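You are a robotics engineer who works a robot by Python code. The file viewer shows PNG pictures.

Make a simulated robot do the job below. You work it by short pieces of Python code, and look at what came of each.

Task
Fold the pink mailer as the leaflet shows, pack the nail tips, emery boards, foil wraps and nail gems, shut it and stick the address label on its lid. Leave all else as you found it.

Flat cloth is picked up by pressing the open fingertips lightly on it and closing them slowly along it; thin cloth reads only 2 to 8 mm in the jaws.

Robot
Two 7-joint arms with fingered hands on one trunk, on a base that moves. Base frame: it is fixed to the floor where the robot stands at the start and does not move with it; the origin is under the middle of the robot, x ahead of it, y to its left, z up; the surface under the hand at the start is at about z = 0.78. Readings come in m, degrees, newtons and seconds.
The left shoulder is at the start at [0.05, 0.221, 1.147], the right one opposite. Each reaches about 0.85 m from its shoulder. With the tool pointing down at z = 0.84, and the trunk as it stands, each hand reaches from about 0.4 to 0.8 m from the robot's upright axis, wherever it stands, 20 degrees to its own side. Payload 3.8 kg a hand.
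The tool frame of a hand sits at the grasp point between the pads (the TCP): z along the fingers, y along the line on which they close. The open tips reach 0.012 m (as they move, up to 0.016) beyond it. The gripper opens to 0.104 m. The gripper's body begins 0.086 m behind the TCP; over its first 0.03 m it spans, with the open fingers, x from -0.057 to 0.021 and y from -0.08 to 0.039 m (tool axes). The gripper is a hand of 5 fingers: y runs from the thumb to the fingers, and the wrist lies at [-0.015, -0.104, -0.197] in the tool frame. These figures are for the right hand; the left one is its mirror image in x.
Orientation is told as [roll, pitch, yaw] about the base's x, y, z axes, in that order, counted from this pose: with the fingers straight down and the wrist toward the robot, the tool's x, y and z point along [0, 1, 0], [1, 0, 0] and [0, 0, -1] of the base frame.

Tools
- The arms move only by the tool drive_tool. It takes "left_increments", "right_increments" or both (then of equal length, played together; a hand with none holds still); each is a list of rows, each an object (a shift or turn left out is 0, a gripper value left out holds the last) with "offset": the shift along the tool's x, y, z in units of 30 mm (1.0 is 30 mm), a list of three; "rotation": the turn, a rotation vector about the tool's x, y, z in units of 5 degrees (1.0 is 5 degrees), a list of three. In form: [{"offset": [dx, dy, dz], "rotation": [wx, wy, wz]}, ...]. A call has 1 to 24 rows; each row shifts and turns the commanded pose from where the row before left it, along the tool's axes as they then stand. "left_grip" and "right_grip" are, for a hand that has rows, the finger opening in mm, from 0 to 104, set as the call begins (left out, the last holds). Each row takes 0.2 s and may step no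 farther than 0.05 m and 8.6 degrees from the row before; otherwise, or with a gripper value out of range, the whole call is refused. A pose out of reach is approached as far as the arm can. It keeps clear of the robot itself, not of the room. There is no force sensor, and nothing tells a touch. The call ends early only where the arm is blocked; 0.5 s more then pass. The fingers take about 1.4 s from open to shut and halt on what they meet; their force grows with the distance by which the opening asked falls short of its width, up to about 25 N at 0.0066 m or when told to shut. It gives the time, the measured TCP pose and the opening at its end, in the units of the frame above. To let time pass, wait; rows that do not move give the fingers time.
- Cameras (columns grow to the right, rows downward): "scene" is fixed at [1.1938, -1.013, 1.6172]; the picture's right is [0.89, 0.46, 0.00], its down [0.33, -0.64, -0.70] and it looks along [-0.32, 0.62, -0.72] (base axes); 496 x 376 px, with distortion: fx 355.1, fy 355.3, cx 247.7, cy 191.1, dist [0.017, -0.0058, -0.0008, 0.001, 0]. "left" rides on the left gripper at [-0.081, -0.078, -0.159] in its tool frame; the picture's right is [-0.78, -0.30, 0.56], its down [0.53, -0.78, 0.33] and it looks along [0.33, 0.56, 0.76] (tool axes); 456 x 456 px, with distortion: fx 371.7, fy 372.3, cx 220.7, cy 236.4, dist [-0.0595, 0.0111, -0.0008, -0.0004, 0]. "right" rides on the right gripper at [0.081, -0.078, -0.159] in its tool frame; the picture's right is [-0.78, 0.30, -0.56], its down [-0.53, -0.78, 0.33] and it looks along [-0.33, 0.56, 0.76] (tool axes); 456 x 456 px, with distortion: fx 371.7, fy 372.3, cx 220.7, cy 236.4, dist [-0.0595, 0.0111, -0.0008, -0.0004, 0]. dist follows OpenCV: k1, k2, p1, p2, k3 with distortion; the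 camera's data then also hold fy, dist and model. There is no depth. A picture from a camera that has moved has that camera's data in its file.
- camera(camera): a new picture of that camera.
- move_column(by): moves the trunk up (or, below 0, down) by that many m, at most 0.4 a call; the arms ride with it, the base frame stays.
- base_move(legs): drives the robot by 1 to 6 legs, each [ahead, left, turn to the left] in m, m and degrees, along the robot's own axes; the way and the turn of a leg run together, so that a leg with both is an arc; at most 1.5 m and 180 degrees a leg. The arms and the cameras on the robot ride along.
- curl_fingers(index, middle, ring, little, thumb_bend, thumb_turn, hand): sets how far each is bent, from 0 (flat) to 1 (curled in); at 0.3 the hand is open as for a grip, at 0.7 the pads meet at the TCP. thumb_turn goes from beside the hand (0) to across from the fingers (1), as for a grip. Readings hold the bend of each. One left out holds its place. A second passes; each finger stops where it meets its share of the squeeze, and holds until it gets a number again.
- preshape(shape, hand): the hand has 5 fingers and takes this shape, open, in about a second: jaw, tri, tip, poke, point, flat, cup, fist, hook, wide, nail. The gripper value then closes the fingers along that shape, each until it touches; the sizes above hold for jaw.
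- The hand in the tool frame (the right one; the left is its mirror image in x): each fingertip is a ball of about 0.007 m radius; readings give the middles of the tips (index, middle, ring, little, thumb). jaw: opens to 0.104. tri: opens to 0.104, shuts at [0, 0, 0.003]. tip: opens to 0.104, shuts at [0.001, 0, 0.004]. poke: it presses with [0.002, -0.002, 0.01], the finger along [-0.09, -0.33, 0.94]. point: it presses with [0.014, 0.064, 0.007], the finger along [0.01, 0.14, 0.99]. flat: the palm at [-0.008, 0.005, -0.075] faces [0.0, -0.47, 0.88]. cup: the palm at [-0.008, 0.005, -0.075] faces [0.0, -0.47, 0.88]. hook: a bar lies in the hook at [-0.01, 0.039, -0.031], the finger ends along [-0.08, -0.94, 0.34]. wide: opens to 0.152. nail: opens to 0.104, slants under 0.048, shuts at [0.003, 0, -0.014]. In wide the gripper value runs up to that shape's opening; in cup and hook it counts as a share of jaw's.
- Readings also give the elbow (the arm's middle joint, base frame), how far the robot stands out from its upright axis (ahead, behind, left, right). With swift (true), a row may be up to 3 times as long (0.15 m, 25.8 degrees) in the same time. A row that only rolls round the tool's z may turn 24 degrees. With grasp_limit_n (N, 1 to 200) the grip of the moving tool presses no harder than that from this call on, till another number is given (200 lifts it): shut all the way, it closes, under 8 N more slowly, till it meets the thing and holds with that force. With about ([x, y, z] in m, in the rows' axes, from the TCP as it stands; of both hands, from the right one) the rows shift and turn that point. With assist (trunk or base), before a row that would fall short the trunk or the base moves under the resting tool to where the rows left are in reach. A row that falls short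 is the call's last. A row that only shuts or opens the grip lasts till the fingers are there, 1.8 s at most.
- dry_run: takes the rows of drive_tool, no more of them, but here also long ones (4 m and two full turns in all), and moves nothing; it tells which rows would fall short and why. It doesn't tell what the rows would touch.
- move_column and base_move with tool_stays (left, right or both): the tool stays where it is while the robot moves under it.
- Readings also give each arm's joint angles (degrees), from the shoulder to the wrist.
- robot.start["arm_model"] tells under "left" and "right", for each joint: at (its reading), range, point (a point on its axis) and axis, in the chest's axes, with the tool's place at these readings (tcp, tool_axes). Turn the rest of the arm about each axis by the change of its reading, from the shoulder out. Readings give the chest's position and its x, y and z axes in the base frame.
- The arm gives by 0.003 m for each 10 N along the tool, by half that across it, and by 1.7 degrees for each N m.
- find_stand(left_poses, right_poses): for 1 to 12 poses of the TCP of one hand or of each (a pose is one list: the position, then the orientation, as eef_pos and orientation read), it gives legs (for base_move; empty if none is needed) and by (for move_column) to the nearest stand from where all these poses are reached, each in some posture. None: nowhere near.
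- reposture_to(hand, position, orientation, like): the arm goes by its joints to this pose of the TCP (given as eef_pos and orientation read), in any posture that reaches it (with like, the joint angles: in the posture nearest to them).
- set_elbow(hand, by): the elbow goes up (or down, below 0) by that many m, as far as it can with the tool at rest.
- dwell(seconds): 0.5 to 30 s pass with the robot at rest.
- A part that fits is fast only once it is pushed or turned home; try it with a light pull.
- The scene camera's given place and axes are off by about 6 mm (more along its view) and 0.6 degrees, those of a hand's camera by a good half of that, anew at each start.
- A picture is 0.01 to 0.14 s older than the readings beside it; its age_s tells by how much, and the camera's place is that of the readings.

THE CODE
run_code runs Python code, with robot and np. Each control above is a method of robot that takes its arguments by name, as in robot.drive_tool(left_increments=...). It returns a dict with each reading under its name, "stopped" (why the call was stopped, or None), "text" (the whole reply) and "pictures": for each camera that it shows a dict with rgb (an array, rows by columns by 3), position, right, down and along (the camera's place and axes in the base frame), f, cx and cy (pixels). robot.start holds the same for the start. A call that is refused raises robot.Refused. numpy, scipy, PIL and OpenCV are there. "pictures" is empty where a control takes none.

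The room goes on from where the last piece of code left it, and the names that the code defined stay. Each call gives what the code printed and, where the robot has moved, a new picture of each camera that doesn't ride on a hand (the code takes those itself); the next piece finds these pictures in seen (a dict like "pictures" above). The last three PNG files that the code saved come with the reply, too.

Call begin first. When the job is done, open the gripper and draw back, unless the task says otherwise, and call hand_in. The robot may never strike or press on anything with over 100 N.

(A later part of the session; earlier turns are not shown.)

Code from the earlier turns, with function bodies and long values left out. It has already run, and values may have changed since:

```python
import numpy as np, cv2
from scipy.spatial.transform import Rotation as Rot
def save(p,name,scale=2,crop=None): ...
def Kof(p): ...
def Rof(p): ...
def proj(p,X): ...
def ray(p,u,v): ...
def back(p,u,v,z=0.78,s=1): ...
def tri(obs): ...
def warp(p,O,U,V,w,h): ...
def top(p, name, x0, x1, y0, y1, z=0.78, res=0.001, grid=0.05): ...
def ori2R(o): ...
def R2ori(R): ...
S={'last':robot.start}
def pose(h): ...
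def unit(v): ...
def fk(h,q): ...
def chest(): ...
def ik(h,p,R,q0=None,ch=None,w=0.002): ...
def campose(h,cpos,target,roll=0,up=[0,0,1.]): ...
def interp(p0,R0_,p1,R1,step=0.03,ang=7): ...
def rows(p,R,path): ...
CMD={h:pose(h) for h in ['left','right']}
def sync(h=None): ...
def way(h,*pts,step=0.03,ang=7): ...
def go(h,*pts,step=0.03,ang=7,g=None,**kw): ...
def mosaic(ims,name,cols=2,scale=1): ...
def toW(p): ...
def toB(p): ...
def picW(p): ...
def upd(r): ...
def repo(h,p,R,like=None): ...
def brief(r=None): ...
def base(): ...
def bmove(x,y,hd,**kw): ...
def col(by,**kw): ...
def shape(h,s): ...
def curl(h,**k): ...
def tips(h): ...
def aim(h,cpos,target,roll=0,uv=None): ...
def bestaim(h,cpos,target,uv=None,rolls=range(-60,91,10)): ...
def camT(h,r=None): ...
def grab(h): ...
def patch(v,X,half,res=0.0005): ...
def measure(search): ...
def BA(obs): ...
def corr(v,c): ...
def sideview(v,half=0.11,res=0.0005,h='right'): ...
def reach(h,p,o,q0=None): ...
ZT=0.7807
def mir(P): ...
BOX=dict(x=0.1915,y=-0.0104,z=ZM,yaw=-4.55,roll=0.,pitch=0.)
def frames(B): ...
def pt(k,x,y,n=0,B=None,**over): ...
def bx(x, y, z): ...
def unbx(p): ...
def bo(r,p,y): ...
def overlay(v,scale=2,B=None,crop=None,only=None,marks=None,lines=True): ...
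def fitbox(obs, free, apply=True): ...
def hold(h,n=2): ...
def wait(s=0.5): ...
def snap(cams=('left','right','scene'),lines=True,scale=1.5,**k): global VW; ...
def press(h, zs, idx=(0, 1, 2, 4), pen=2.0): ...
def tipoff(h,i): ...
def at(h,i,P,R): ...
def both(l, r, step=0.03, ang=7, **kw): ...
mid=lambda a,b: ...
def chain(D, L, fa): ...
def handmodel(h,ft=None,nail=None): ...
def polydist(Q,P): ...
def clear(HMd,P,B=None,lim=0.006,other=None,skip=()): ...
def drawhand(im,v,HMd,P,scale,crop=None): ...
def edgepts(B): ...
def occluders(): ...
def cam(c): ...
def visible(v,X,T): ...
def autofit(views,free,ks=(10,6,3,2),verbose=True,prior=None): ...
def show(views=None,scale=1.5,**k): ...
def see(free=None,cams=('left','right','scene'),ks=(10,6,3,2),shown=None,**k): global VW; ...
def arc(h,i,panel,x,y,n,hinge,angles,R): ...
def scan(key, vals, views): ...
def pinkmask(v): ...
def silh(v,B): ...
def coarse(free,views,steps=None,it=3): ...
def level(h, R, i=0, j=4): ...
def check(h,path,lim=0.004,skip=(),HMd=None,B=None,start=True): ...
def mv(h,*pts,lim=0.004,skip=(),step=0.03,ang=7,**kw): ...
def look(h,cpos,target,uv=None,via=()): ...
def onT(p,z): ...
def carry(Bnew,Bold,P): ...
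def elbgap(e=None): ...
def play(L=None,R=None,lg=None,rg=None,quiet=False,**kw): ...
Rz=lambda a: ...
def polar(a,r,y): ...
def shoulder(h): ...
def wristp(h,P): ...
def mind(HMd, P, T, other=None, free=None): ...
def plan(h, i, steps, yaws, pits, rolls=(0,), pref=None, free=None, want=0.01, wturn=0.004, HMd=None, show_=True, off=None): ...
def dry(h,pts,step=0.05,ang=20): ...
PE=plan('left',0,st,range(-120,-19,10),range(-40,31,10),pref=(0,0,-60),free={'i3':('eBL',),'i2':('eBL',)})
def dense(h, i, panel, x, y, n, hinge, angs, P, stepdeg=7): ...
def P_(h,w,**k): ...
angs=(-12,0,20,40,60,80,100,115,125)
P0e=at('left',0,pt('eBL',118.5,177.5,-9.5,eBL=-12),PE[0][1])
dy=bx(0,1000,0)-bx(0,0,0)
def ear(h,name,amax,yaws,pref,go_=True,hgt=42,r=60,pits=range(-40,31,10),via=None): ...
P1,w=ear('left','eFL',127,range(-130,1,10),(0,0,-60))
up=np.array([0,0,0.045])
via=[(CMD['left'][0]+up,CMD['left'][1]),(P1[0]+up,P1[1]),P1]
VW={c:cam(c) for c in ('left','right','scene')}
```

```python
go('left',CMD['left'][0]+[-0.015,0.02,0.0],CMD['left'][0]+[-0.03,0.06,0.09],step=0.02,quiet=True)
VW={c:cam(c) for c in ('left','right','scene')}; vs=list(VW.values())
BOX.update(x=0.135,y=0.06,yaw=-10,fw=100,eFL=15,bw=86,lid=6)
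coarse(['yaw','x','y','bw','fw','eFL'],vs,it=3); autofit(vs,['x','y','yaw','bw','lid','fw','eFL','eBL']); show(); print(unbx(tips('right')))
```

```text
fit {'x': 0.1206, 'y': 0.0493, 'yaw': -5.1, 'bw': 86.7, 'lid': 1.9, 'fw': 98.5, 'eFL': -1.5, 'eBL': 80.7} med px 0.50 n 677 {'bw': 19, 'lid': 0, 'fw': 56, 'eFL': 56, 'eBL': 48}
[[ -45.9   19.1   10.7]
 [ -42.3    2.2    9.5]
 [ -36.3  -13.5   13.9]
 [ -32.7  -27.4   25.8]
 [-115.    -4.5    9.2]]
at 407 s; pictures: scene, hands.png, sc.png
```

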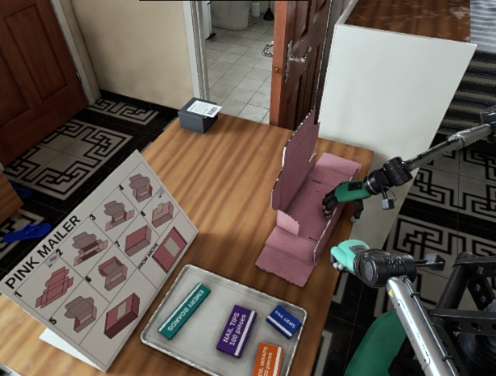

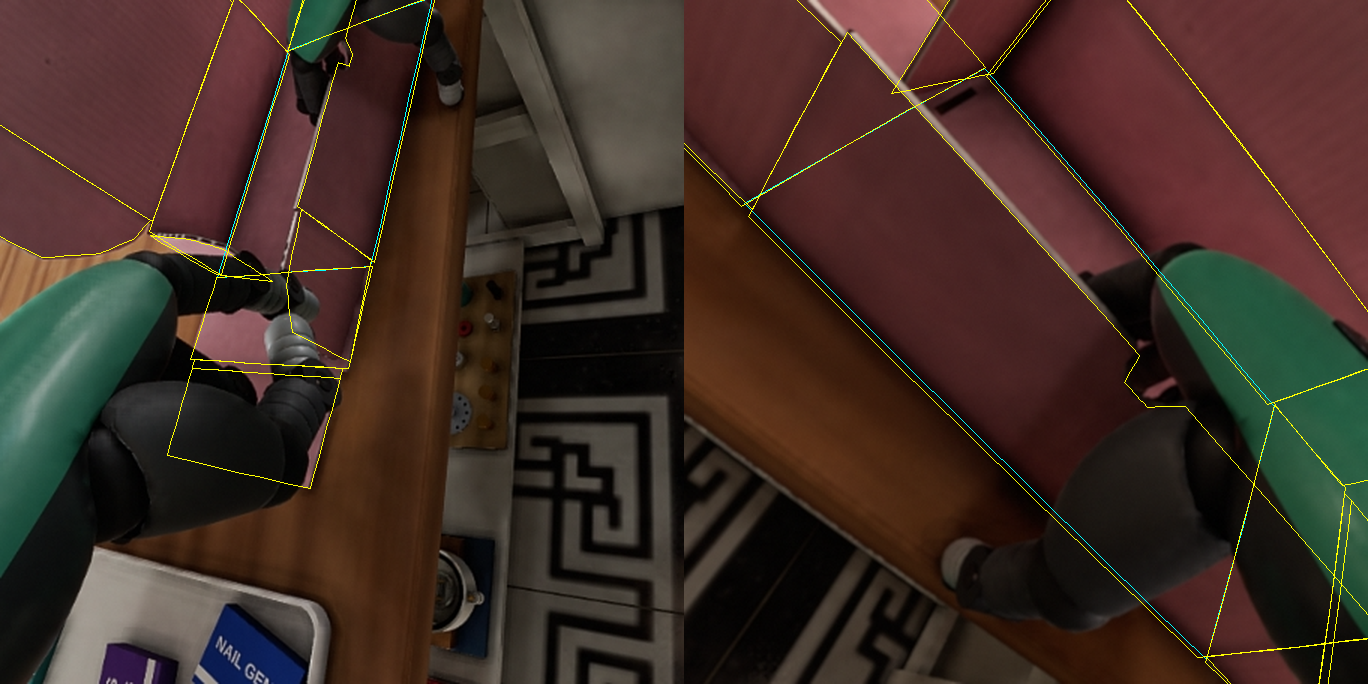

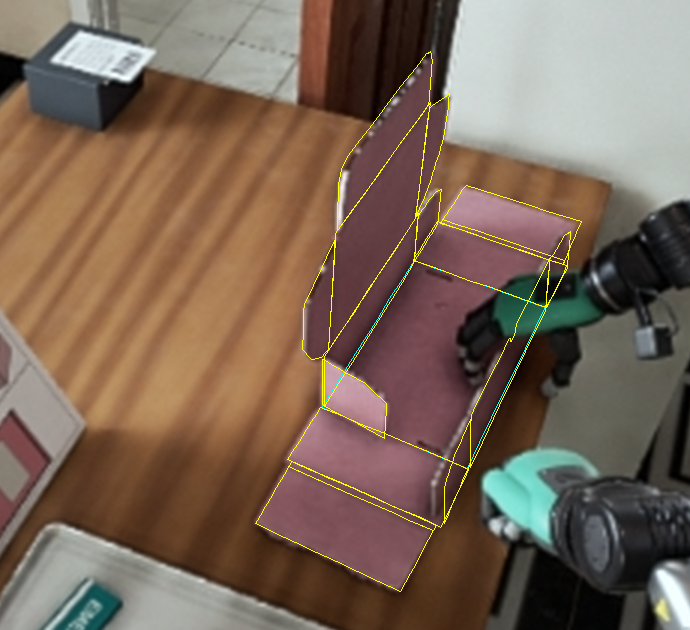

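```python
def holdbase(h,x,y,yaw,g=100,pen=9,zup=115):
    # lifts the hand, turns it, and presses thumb and fingers on the base
    R=level(h,bo(0,0,yaw))
    go(h,CMD[h][0]*[1,1,0]+[0,0,max(CMD[h][0][2],ZT+zup/1000)],step=0.02,quiet=True)
    if S['last'][h+'_shape']!='jaw': shape(h,'jaw')
    P_(h,hold(h),**{h[0]+'g':g},quiet=True); wait(0.7); R=level(h,bo(0,0,yaw))
    mv(h,(bx(x,y,zup),R),quiet=True); wait(0.5); sync(h); mv(h,(bx(x,y,22),R),step=0.02,quiet=True,lim=0.002); press(h,3,pen=pen)
print(check('right',[(CMD['right'][0]+[0,0,0.02],CMD['right'][1]),(CMD['right'][0]+[0,0,0.11],CMD['right'][1])],skip=('base','table')))
HRj=handmodel('right',robot.start['right_fingertips'],False)
for yw in (60,75,90):
    P=(bx(-12,-15,13),bo(0,0,yw)); q=ik('right',*P); print(yw,clear(HRj,P,lim=0.015,skip=('base','table')),np.round(q[0]),round(q[1],4),q[3][3],wristp('right',P))
```

```text
{}
60 {'t1-fw': 12.2, 't2-fw': 14.3} [ 48.  28. -61.  74.  75. -53. -41.] 0.0 [-0.2469 -0.1642  1.0492] [ 0.0598 -0.0583  0.9907]
75 {} [ 49.  22. -56.  64.  81. -63. -62.] 0.0 [-0.2296 -0.1438  1.0489] [ 0.0857 -0.0674  0.9907]
90 {} [ 52.  16. -53.  53.  82. -74. -81.] 0.0001 [-0.2066 -0.1171  1.0548] [ 0.1131 -0.0695  0.9907]
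at 407 s; pictures: none, as the robot has not moved
```

```python
holdbase('right',-12,-15,75); print(unbx(tips('right')),elbgap())
VW={c:cam(c) for c in ('left','right','scene')}; autofit(list(VW.values()),['x','y','yaw','bw','lid','fw'],ks=(6,3,2))
st=[(pt('fw',-76-58,100,9.5,fw=a),dict(BOX,fw=min(a,BOX['fw']))) for a in (112,98,88,78)]
PW=plan('left',0,st,range(-130,1,10),range(-40,31,10),pref=(0,0,-70),free={'i3':('fw',),'i2':('fw',)})
up=np.array([0,0,0.04]); via=[(PW[0][0]+up,PW[0][1])]+PW[:1]; print(check('left',via)); dry('left',via+PW[1:]); show()
```

```text
right pressed: err mm [0.4 1.1 4.9] tips z [ 9.3  9.  11.9 31.7  7.7]
[[ -2.7  42.5   9.3]
 [ 12.   37.5   9. ]
 [ 28.8  34.4  11.9]
 [ 43.4  29.   31.7]
 [-25.7 -70.5   7.7]] 0.11014921809436681
fit {'x': 0.122, 'y': 0.0505, 'yaw': -5.0, 'bw': 88.1, 'lid': 0.3, 'fw': 98.9} med px 0.49 n 747 {'bw': 16, 'lid': 0, 'fw': 91}
(0, 10, -90) 10.4 t3-fw; (0, 10, -90) 9.3 t3-fw; (0, 10, -90) 11.1 t3-fw; (0, 10, -90) 11.4 i3-eFL
{}
dry: every row is in reach
at 417 s; pictures: scene, hands.png, sc.png
```

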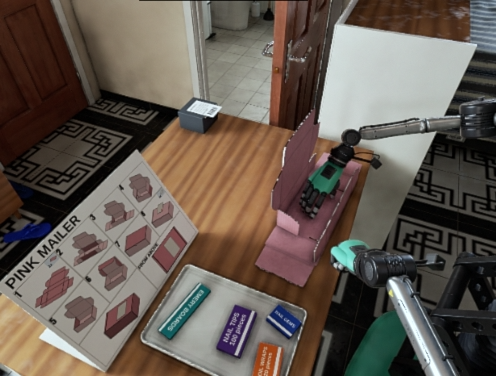

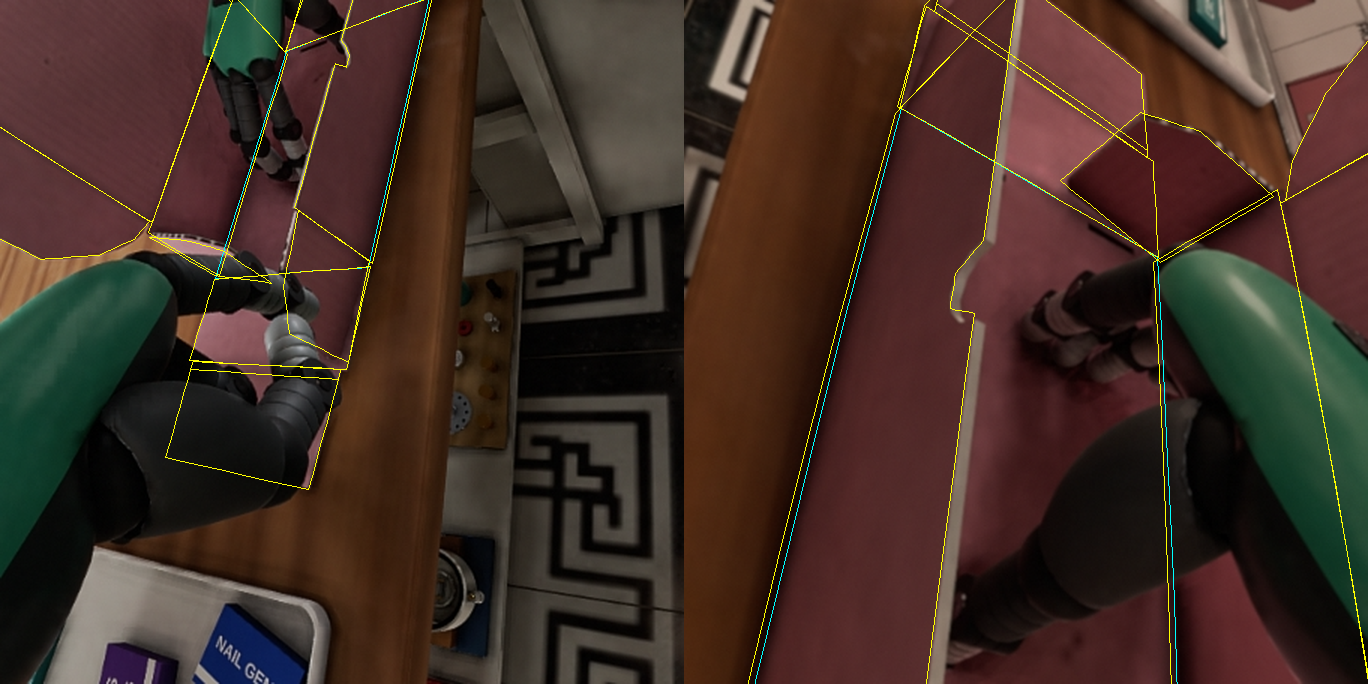

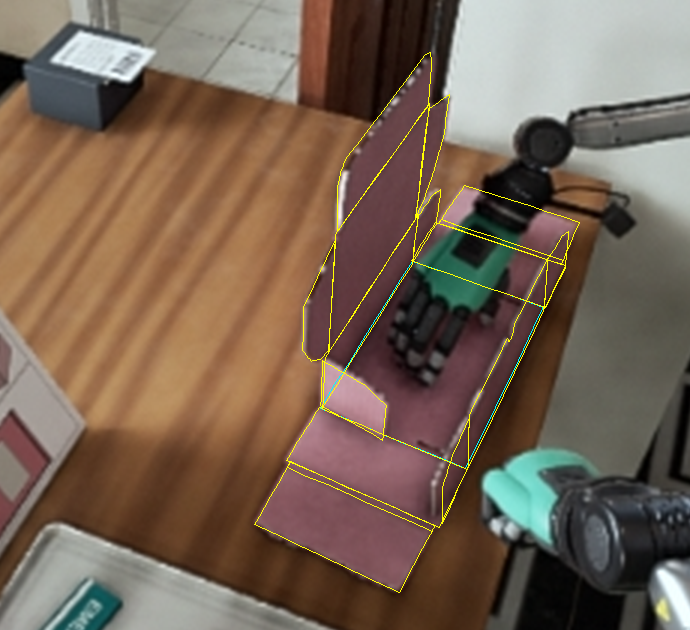

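```python
go('right',CMD['right'][0]+[0,0,-0.004]); print(unbx(tips('right')))
mv('left',*via,step=0.02,quiet=True); go('left',*PW[1:],step=0.008,quiet=True); go('left',PW[0],step=0.01,quiet=True)
BOX['fw']=92; VW={c:cam(c) for c in ('left','right','scene')}; autofit(list(VW.values()),['x','y','yaw','fw','eFL'],ks=(6,3,2))
P1,w=ear('left','eFL',128,range(-130,1,10),(0,0,-60),hgt=36,r=61)
up=np.array([0,0,0.06]); via=[(CMD['left'][0]+up*0.7,CMD['left'][1]),(P1[0]+up,P1[1]),P1]
assert dry('left',via+w[3::4])
mv('left',*via,step=0.02); P_('left',w[:9]); print(len(w))
BOX['eFL']=45; VW={c:cam(c) for c in ('left','right','scene')}; vs=list(VW.values()); coarse(['yaw','eFL'],vs,it=2); autofit(vs,['x','y','yaw','fw','eFL']); show()
```

```text
right at [0.1078 0.0368 0.7914] err mm [0.5 1.3 8.6] deg 1.4 open 0.0995
[[ -3.7  41.5   9.3]
 [  9.8  35.7   9.4]
 [ 27.7  33.3  12.1]
 [ 42.2  27.7  31.9]
 [-29.1 -71.2   7.3]]
fit {'x': 0.122, 'y': 0.0511, 'yaw': -4.9, 'fw': 90.0, 'eFL': -0.2} med px 0.50 n 614 {'fw': 77, 'eFL': 44}
(0, -10, -70) 20.4 i1-eFL; (0, -10, -70) 11.6 i1-eFL; (0, -10, -70) 12.9 i1-eFL; (0, -10, -70) 13.9 i1-eFL; (0, -10, -70) 14.2 i1-eFL; (0, -10, -70) 13.6 i1-eFL; (0, -10, -70) 12.2 i1-eFL; (0, -10, -70) 10.8 i1-eFL; (0, -10, -70) 8.8 i1-eFL
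dry: every row is in reach
left at [0.0336 0.2971 0.8082] err mm [-0.1  0.2  0.7] deg 0.4 open 0.0
left at [0.0872 0.287  0.808 ] err mm [-2.  -1.2  0.5] deg 0.6 open 0.0959
23
fit {'x': 0.1233, 'y': 0.0507, 'yaw': -5.4, 'fw': 93.9, 'eFL': 33.9} med px 0.51 n 718 {'fw': 78, 'eFL': 38}
at 429 s; pictures: scene, hands.png, sc.png
```

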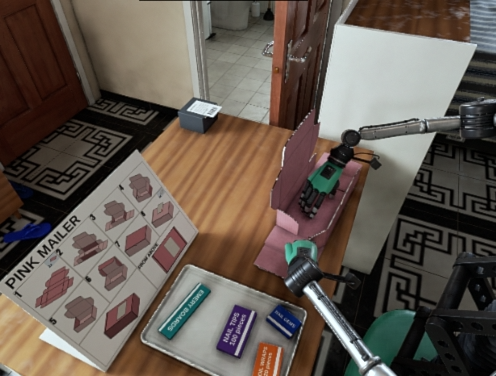

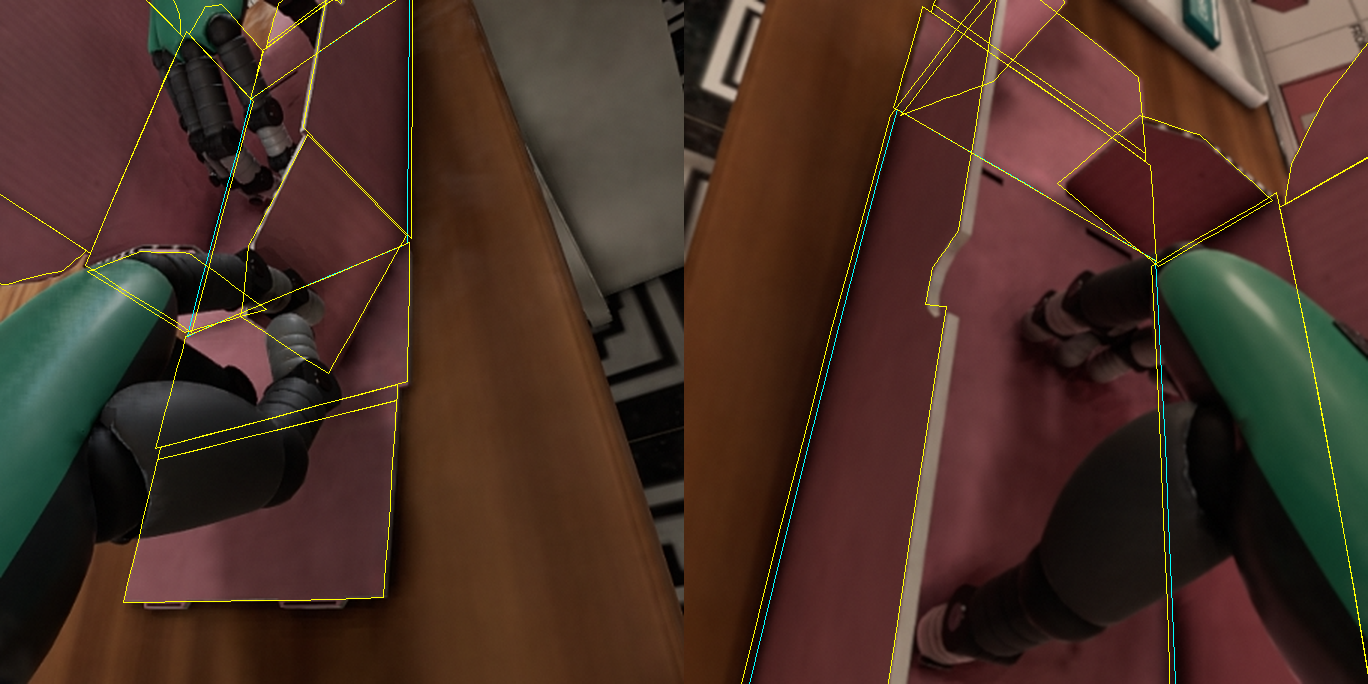

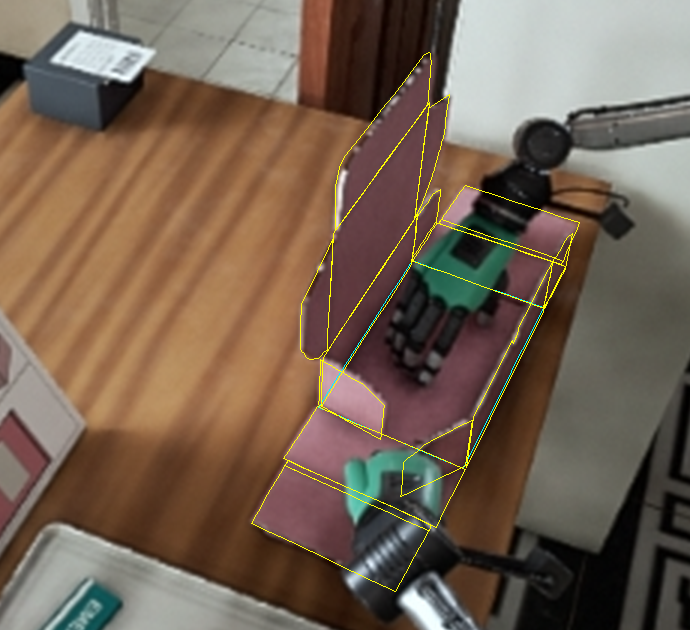

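```python
P_('left',w[9:]); wait(0.5)
BOX['eFL']=124; VW={c:cam(c) for c in ('left','right','scene')}; autofit(list(VW.values()),['x','y','yaw','fw','eFL'],ks=(6,3,2))
P_('left',w[::-1][1:11]); wait(0.5)
VW={c:cam(c) for c in ('left','right','scene')}; BOX['eFL']=85; autofit(list(VW.values()),['x','y','yaw','bw','lid','fw','eFL','eBL']); show()
```

```text
left at [0.1032 0.2027 0.8083] err mm [-0.9 -0.9  0.8] deg 0.3 open 0.0
fit {'x': 0.1231, 'y': 0.05, 'yaw': -5.6, 'fw': 94.9, 'eFL': 131.1} med px 0.50 n 684 {'fw': 108, 'eFL': 42}
left at [0.1069 0.266  0.8091] err mm [-0.9 -0.5  1.6] deg 0.5 open 0.0
fit {'x': 0.1225, 'y': 0.0509, 'yaw': -5.3, 'bw': 88.7, 'lid': -0.5, 'fw': 94.2, 'eFL': 94.0, 'eBL': 82.4} med px 0.52 n 742 {'bw': 16, 'lid': 0, 'fw': 113, 'eFL': 66, 'eBL': 43}
at 439 s; pictures: scene, hands.png, sc.png
```

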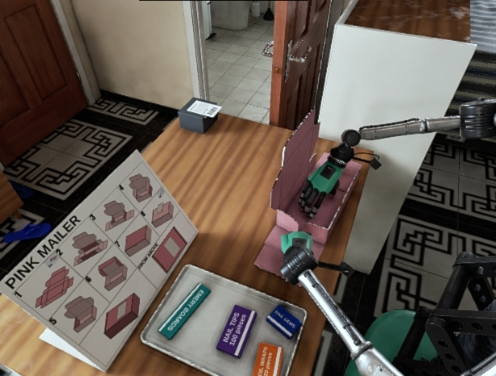

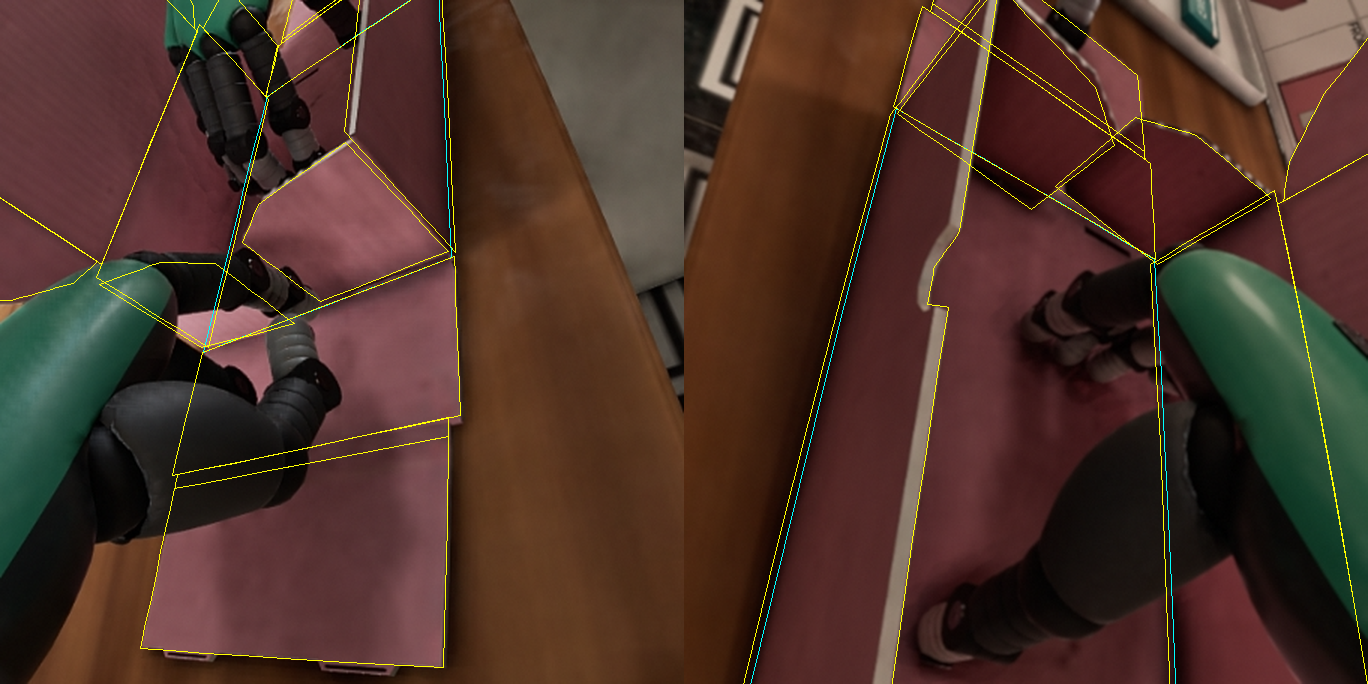

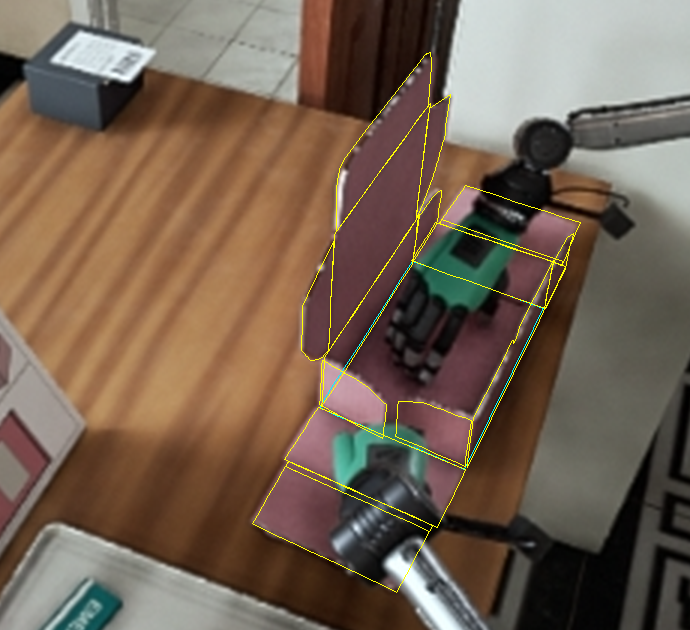

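```python
mv('left',CMD['left'][0]+[-0.0,0.03,0.02],CMD['left'][0]+[-0.02,0.04,0.12],quiet=True)
go('right',CMD['right'][0]+[0,0,0.02],step=0.01,quiet=True); mv('right',CMD['right'][0]+[-0.01,0,0.11],skip=('base','table'),quiet=True)
mv('right',(np.array([0.0,-0.10,0.97]),ori2R([0,-5,25])),quiet=True); print(elbgap())
shape('left','jaw'); shape('right','point'); play(L=hold('left'),lg=40,quiet=True); wait(0.7)
def pinchfront(h,y,depth=45):
    R=bo(0,BOX['fw']-90,0); G=pt('fw',-76-depth,y,0)
    mv(h,(G+[0,0,0.07],R),quiet=True); wait(0.5); sync(h); mv(h,(G,R),step=0.015,quiet=True)
    P_(h,hold(h,3),**{h[0]+'g':0},quiet=True); wait(0.7); print(unbx(tips(h))[[0,1,2,4]].tolist())
def movebox(h,x,y,yaw,lift=0.004,step=0.01,lead=0):
    B0=dict(BOX); P0_=CMD[h]; n=max(1,int(abs(yaw-B0['yaw'])/8)); w=[(P0_[0]+[0,0,lift],P0_[1])]
    for t in np.arange(1,n+1)/n:
        B=dict(B0,x=B0['x']+(x-B0['x'])*t,y=B0['y']+(y-B0['y'])*t,yaw=B0['yaw']+(yaw-B0['yaw'])*t,z=B0['z']+lift); P=carry(B,B0,P0_); w.append((P[0],Rz(lead*t)@P[1]))
    w.append((w[-1][0]-[0,0,lift],w[-1][1])); assert dry(h,w)
    go(h,*w,step=step,ang=3); BOX.update(x=x,y=y,yaw=yaw)
def refit(free=('x','y','yaw'),c=('yaw','x','y'),shown=('left','right','scene'),ks=(10,6,3,2),it=2):
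    global VW
    VW={k:cam(k) for k in ('left','right','scene')}; vs=list(VW.values())
    if c: coarse(list(c),vs,it=it)
    autofit(vs,list(free),ks=ks)
    if shown: show({k:VW[k] for k in shown})
refit(c=None,shown=None)
pinchfront('left',35)
movebox('left',0.105,0.105,-38,lead=-4)
refit(('x','y','yaw','fw','bw','lid'))
```

```text
0.18489047045330675
fit {'x': 0.1229, 'y': 0.0496, 'yaw': -5.4} med px 0.50 n 1043 {}
[[-64.4, 30.4, 43.0], [-68.6, 44.6, 43.3], [-70.4, 62.0, 48.3], [-78.1, 32.8, 45.3]]
dry: every row is in reach
left at [0.072  0.1772 0.8274] err mm [ 2.7 -0.1  0.3] deg 0.4 open 0.0
fit {'x': 0.1192, 'y': 0.112, 'yaw': -26.3, 'fw': 93.9, 'bw': 85.9, 'lid': 3.0} med px 0.49 n 762 {'fw': 76, 'bw': 24, 'lid': 0}
at 465 s; pictures: scene, hands.png, sc.png
```

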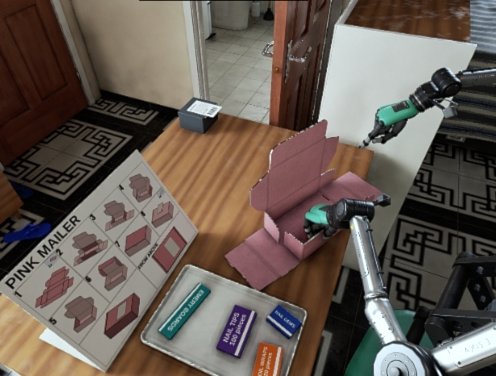

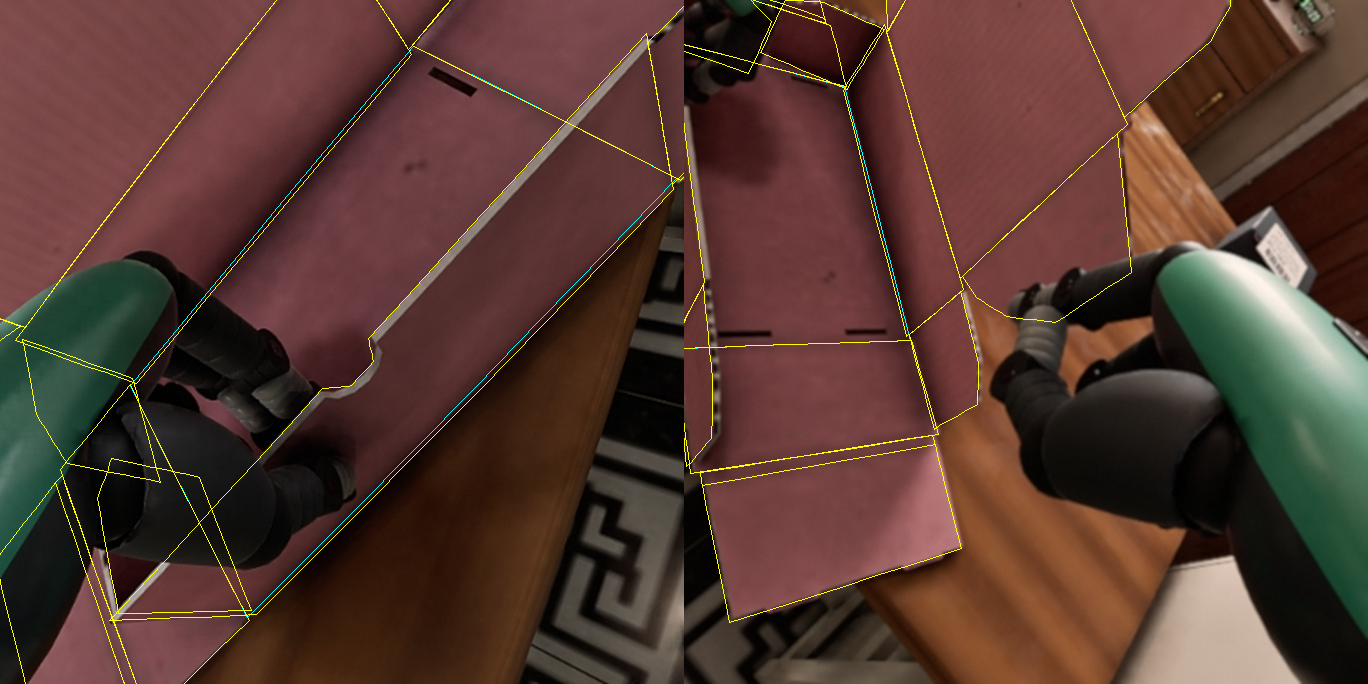

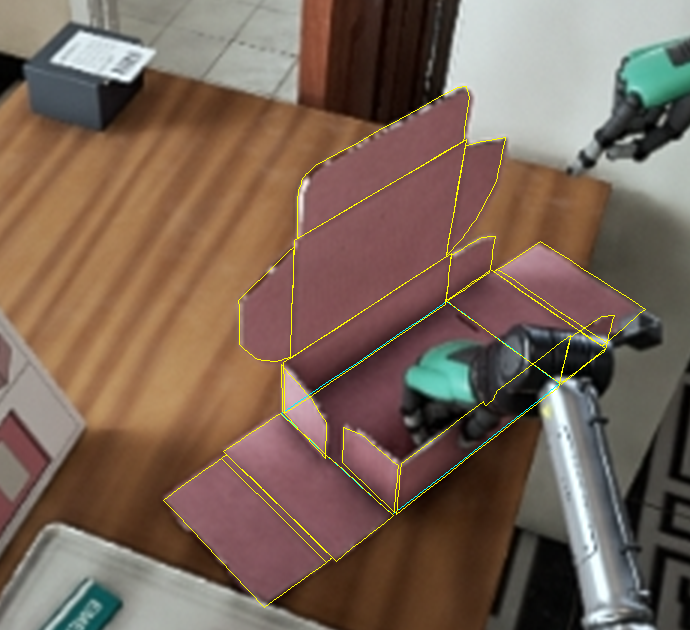

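```python
movebox('left',0.105,0.115,-35)
P_('left',hold('left',2),lg=45,quiet=True); wait(0.6)
refit(('x','y','yaw','fw','bw','lid'),shown=None)
HLj=handmodel('left',robot.start['left_fingertips'],False)
for yw in (-45,-60,-75):
    P=(bx(-8,15,13),bo(0,0,yw)); q=ik('left',*P); print(yw,clear(HLj,P,lim=0.015,skip=('base','table')),np.round(q[0]),round(q[1],4),np.linalg.norm(wristp('left',P)-shoulder('left')))
```

```text
dry: every row is in reach
left at [0.065  0.187  0.8278] err mm [-0.5 -0.1  0.7] deg 0.3 open 0.0
fit {'x': 0.1018, 'y': 0.1157, 'yaw': -36.4, 'fw': 94.5, 'bw': 84.8, 'lid': 4.6} med px 0.48 n 713 {'fw': 54, 'bw': 24, 'lid': 0}
-45 {'t3-fw': 13.7, 't1-fw': 12.4, 't2-fw': 13.2, 'r3-bw': 14.3, 'r2-bw': 14.2, 'l2-bw': 7.4, 'l3-bw': 8.4, 'l1-bw': 12.7, 'l1-lid': 13.9, 'l2-lid': 14.9} [ 37.  26. -49.  83.  61. -58. -35.] 0.0 0.5041930170980384
-60 {'l3-bw': 13.1, 'l2-bw': 12.5} [ 39.  22. -45.  75.  68. -66. -55.] 0.0 0.5273582953474123
-75 {} [ 42.  17. -43.  66.  71. -76. -73.] 0.0 0.5518757587843455
at 469 s; pictures: scene
```

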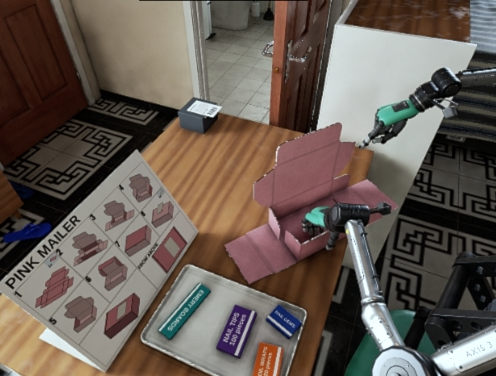

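```python
holdbase('left',-10,32,-72,pen=12); print(unbx(tips('left')))
refit(('x','y','yaw','fw','bw','lid'),c=None,shown=None)
P1,w=ear('right','eBR',127,range(10,131,10),(0,0,60),hgt=40)
dy=bx(0,-1000,0)-bx(0,0,0)
via=[(P1[0]+dy*0.05+[0,0,0.05],P1[1]),(P1[0]+dy*0.035,P1[1]),P1]; print(check('right',via)); dry('right',via+w[3::4])
for P in (via[0],P1,w[8],w[-1]): q=ik('right',*P); print(np.round(q[0]),q[3][3],wristp('right',P))
```

```text
left pressed: err mm [ 1.9 -1.4 10.9] tips z [ 9.9 10.8 13.9 31.8  8.6]
[[  4.4 -24.3   9.9]
 [ 20.1 -18.3  10.8]
 [ 34.8 -13.7  13.9]
 [ 50.3  -7.5  31.8]
 [-25.9  88.4   8.6]]
fit {'x': 0.101, 'y': 0.1165, 'yaw': -36.2, 'fw': 94.9, 'bw': 86.4, 'lid': 1.9} med px 0.49 n 704 {'fw': 46, 'bw': 8, 'lid': 0}
(0, 0, 70) 9.3 t3-eBR; (0, 0, 60) 10.8 i1-eBR; (0, 0, 60) 11.6 i1-eBR; (0, 0, 60) 12.3 i1-eBR; (0, 0, 60) 12.8 i1-eBR; (0, 0, 60) 13.2 i1-eBR; (0, 0, 60) 13.3 i1-eBR; (0, 0, 60) 13.2 i1-eBR; (0, 0, 60) 12.9 i1-eBR
{}
dry: every row is in reach
[ 52.  70. -67.  99.  92. -42. -30.] [-0.3826 -0.2859  1.1583] [-0.0682 -0.2389  1.0705]
[ 51.  59. -71.  92.  84. -38. -25.] [-0.3438 -0.2674  1.1252] [-0.0387 -0.1986  1.0205]
[ 46.  66. -73. 112.  54. -37.  14.] [-0.377  -0.2775  1.1339] [-0.1011 -0.1338  1.0243]
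[ 47.  53. -72. 110.  44. -45.  23.] [-0.3302 -0.2503  1.0981] [-0.0692 -0.0622  1.0254]
at 478 s; pictures: scene
```

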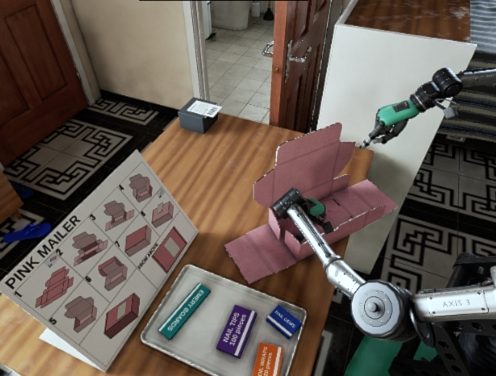

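```python
def elbgap(e=None,w=None):
    e=np.array(S['last']['right_elbow'] if e is None else e); w=wristp('right',pose('right')) if w is None else w
    g=[]
    for t,r in ((0,0.068),(0.2,0.05),(0.4,0.045),(0.6,0.045),(0.8,0.045),(1,0.055)):
        p=e+(w-e)*t; g.append(np.linalg.norm([max(0,-0.16-p[0]),max(0,p[1]+0.33),max(0,p[2]-1.2)])-r)
    return float(min(g))
via=[(P1[0]+dy*0.034+bx(-50,0,30)-bx(0,0,0),P1[1]),(P1[0]+dy*0.032,P1[1]),P1]; print(check('right',via,lim=0.008),[wristp('right',P) for P in via])
mv('right',*via,step=0.02); print(elbgap()); P_('right',w); wait(0.5)
BOX['eBR']=125; refit(('x','y','yaw','bw','eBR'),c=None,ks=(6,3,2),shown=None)
P_('right',w[::-1][1:11]); wait(0.5)
BOX['eBR']=87; refit(('x','y','yaw','bw','lid','fw','eBR'),c=None)
```

```text
{'i3-eBR': (7.7, '14/19')} [array([-0.0991, -0.1965,  1.0505]), array([-0.0576, -0.2244,  1.0205]), array([-0.0387, -0.1986,  1.0205])]
right at [ 0.0372 -0.128   0.8232] err mm [-2.2  0.2 -0.3] deg 0.3 open 0.0
0.0573853981580454
right at [ 0.0195 -0.0074  0.8272] err mm [-0.4 -0.9 -1.2] deg 0.4 open 0.0
fit {'x': 0.1032, 'y': 0.1152, 'yaw': -36.1, 'bw': 88.3, 'eBR': 125.2} med px 0.44 n 626 {'bw': 8, 'eBR': 68}
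right at [-0.0157 -0.0648  0.8269] err mm [-1.3 -0.6 -1.1] deg 0.4 open 0.096
fit {'x': 0.1031, 'y': 0.115, 'yaw': -36.0, 'bw': 88.3, 'lid': 1.1, 'fw': 94.9, 'eBR': 84.6} med px 0.47 n 698 {'bw': 31, 'lid': 0, 'fw': 53, 'eBR': 91}
at 491 s; pictures: scene, hands.png, sc.png
```

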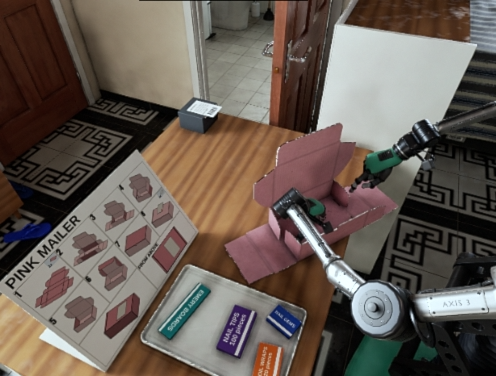

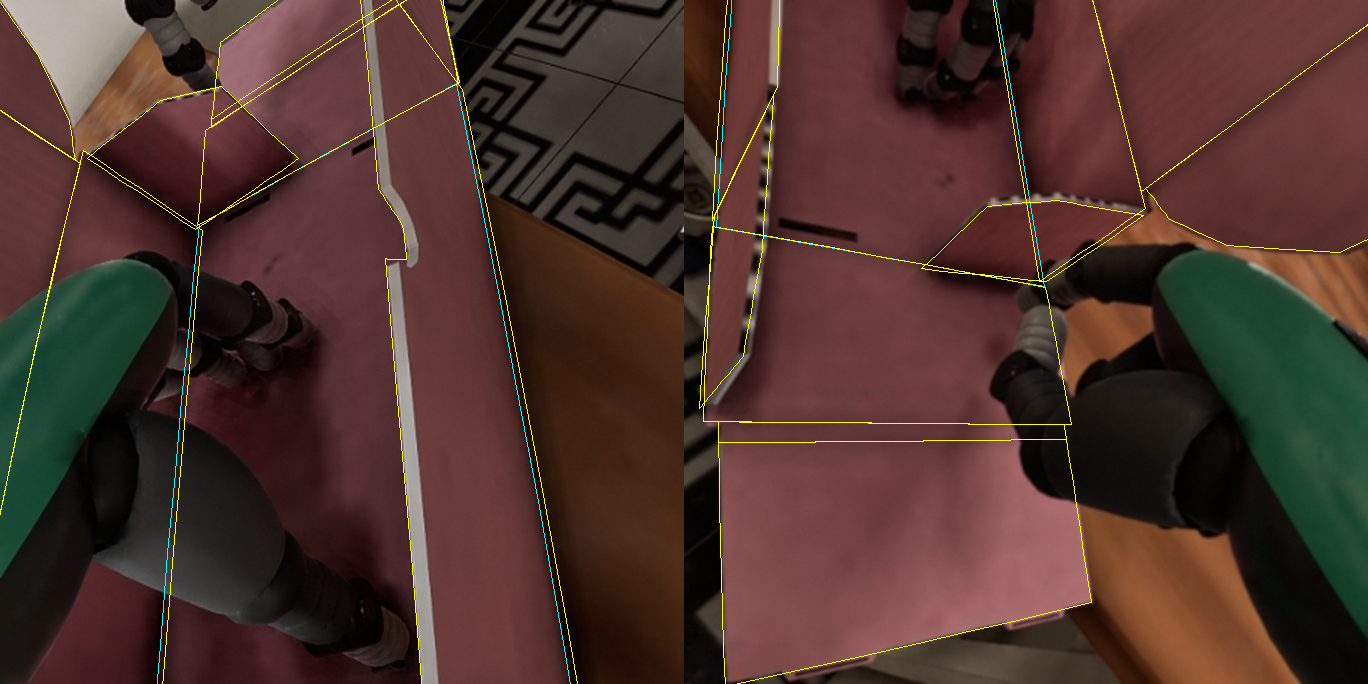

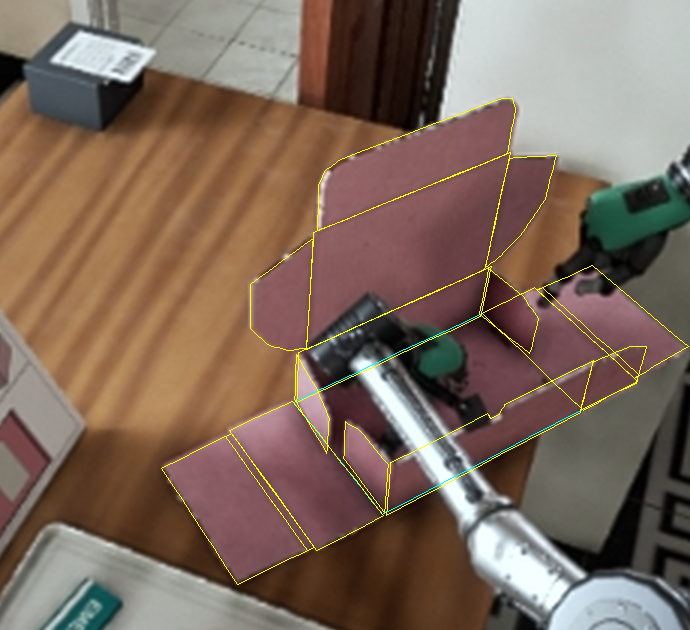

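```python
def pushfw(h,y,a1,yaws,pref):
    st=[(pt('fw',-76-58,y,9.5,fw=a),dict(BOX,fw=min(a,BOX['fw']))) for a in (110,95,85,a1)]
    PW=plan(h,0,st,yaws,range(-40,31,10),pref=pref,free={'i3':('fw',),'i2':('fw',)})
    up=np.array([0,0,0.04]); via=[(CMD[h][0]+[0,0,max(0,PW[0][0][2]+0.04-CMD[h][0][2])],CMD[h][1]),(PW[0][0]+up,PW[0][1]),PW[0]]; assert dry(h,via+PW[1:])
    mv(h,*via,step=0.02,quiet=True); go(h,*PW[1:],step=0.008,quiet=True); go(h,PW[0],step=0.01,quiet=True)
pushfw('right',-98,74,range(10,131,10),(0,0,70))
BOX['fw']=90; refit(('x','y','yaw','fw'),c=None,ks=(6,3,2),shown=None)
P1,w=ear('right','eFR',125,range(10,131,10),(0,0,60),hgt=36,r=61)
up=np.array([0,0,0.06]); via=[(CMD['right'][0]+up*0.7,CMD['right'][1]),(P1[0]+up,P1[1]),P1]
assert dry('right',via+w[3::4])
mv('right',*via,step=0.02); P_('right',w); wait(0.5)
BOX['eFR']=125; refit(('x','y','yaw','fw','eFR'),c=None,ks=(6,3,2),shown=None)
P_('right',w[::-1][1:11]); wait(0.5)
BOX['eFR']=87; refit(('x','y','yaw','bw','lid','fw','eFR','eBR'),c=None)
```

```text
(0, 20, 80) 10.8 t3-fw; (0, 20, 80) 10.9 t3-fw; (0, 20, 80) 12.7 t3-fw; (0, 20, 80) 13.2 i3-eFR
dry: every row is in reach
fit {'x': 0.1027, 'y': 0.1166, 'yaw': -36.1, 'fw': 89.2} med px 0.50 n 650 {'fw': 66}
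(0, -10, 60) 20.4 i1-eFR; (0, -10, 60) 11.4 i1-eFR; (0, -10, 60) 12.6 i1-eFR; (0, -10, 60) 13.3 i1-eFR; (0, -10, 60) 13.4 i1-eFR; (0, -10, 60) 12.7 i1-eFR; (0, -10, 60) 11.2 i1-eFR; (0, -10, 60) 9.8 i1-eFR; (0, -10, 60) 8.4 i1-eFR
dry: every row is in reach
right at [-0.1341 -0.0026  0.8057] err mm [-1.5 -1.2 -1.2] deg 0.3 open 0.0002
right at [-0.0176  0.0189  0.8071] err mm [ 0.6  0.4 -0.9] deg 0.2 open 0.0962
fit {'x': 0.1022, 'y': 0.1154, 'yaw': -36.2, 'fw': 92.4, 'eFR': 125.2} med px 0.49 n 659 {'fw': 95, 'eFR': 63}
right at [-0.0646 -0.031   0.8075] err mm [-1.7 -0.5 -0.4] deg 0.3 open 0.0958
fit {'x': 0.1017, 'y': 0.116, 'yaw': -36.2, 'bw': 89.4, 'lid': -1.1, 'fw': 94.2, 'eFR': 87.9, 'eBR': 85.8} med px 0.50 n 722 {'bw': 32, 'lid': 0, 'fw': 84, 'eFR': 67, 'eBR': 68}
at 511 s; pictures: scene, hands.png, sc.png
```

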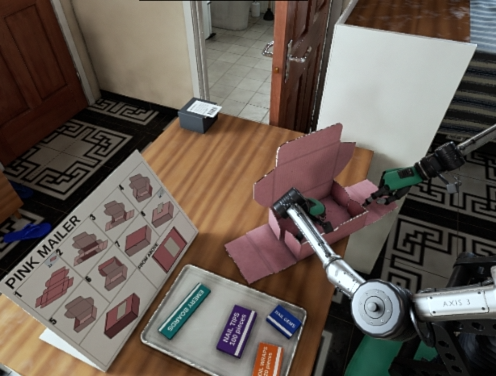

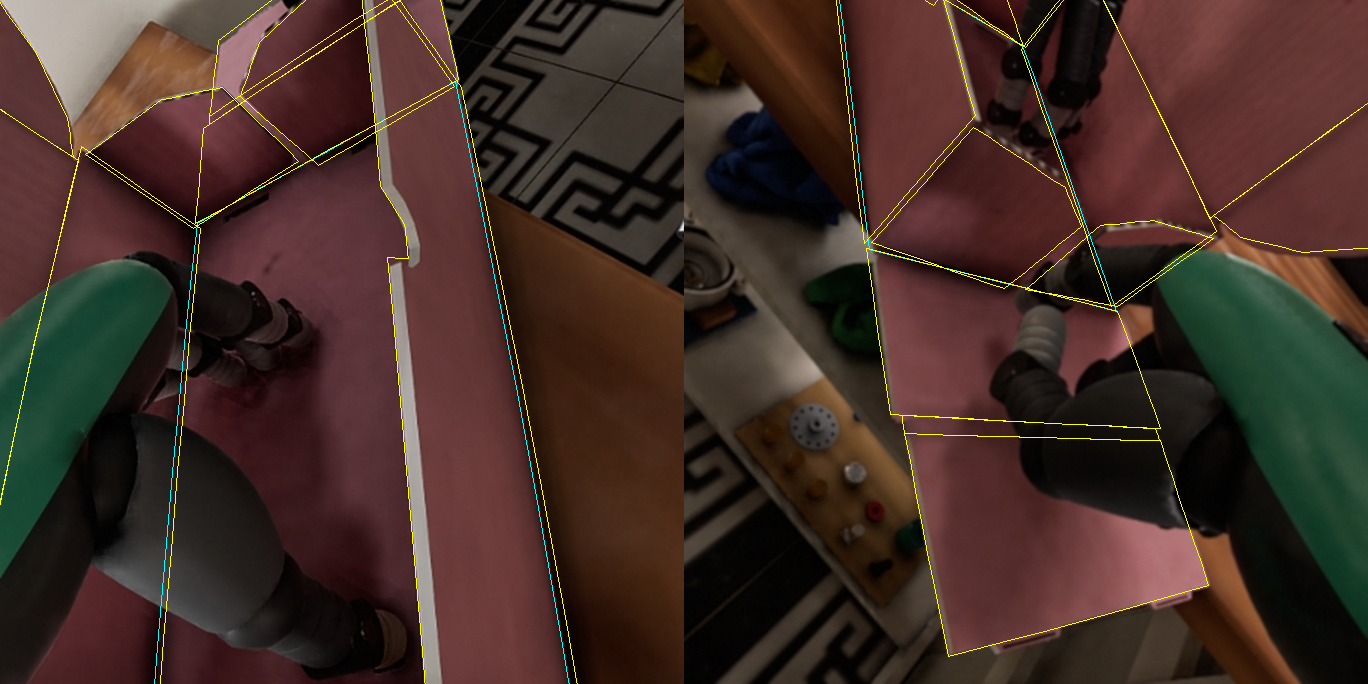

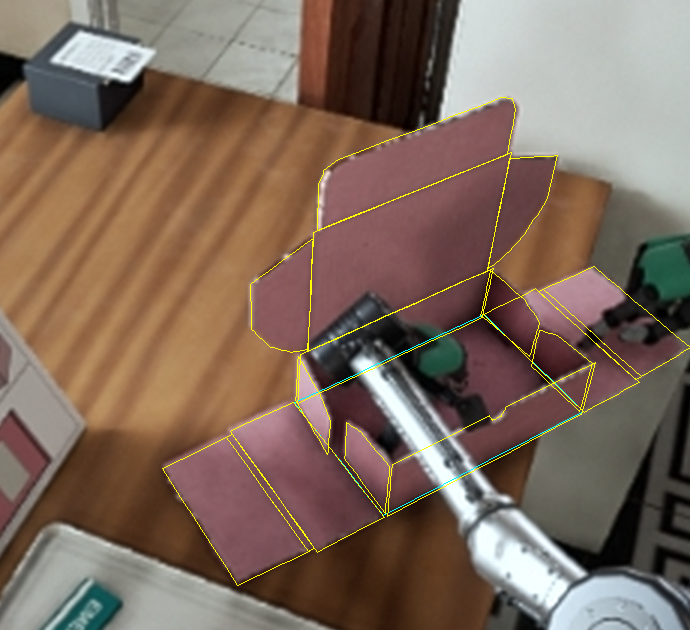

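```python
mv('right',CMD['right'][0]+dy*0.015+[0,0,0.07],quiet=True)
pushfw('right',-85,66,range(10,131,10),(0,0,70))
BOX['fw']=86; refit(('x','y','yaw','fw','eFR'),c=None,ks=(6,3,2),shown=None)
st=[(pt('lid',215,-85,9.5,bw=a),dict(BOX,bw=min(a,BOX['bw']))) for a in (98,90,84,79)]
PW=plan('right',0,st,range(0,101,10),range(-50,1,10),pref=(0,-25,45),free={'i3':('lid',)})
via=[(CMD['right'][0]+[0,0,0.07],CMD['right'][1]),PW[0]]; assert dry('right',via+PW[1:])
mv('right',*via,quiet=True); go('right',*PW[1:],step=0.008,quiet=True); go('right',PW[0],step=0.01,quiet=True)
BOX['bw']=85; refit(('x','y','yaw','bw','lid','fw'),c=None)
```

```text
(0, 20, 80) 10.7 t3-fw; (0, 20, 80) 10.3 t3-fw; (0, 20, 80) 12.1 t3-fw; (0, 20, 80) 15.2 m1-eFR
dry: every row is in reach
fit {'x': 0.1022, 'y': 0.1167, 'yaw': -36.4, 'fw': 84.6, 'eFR': 87.3} med px 0.52 n 640 {'fw': 97, 'eFR': 30}
(0, -50, 40) 28.3 i2-lid; (0, -50, 40) 9.2 i2-lid; (0, -50, 40) 8.9 i2-lid; (0, -50, 40) 9.9 i2-lid
dry: every row is in reach
fit {'x': 0.1019, 'y': 0.1165, 'yaw': -36.4, 'bw': 79.6, 'lid': 1.7, 'fw': 84.8} med px 0.51 n 695 {'bw': 43, 'lid': 0, 'fw': 64}
at 531 s; pictures: scene, hands.png, sc.png
```

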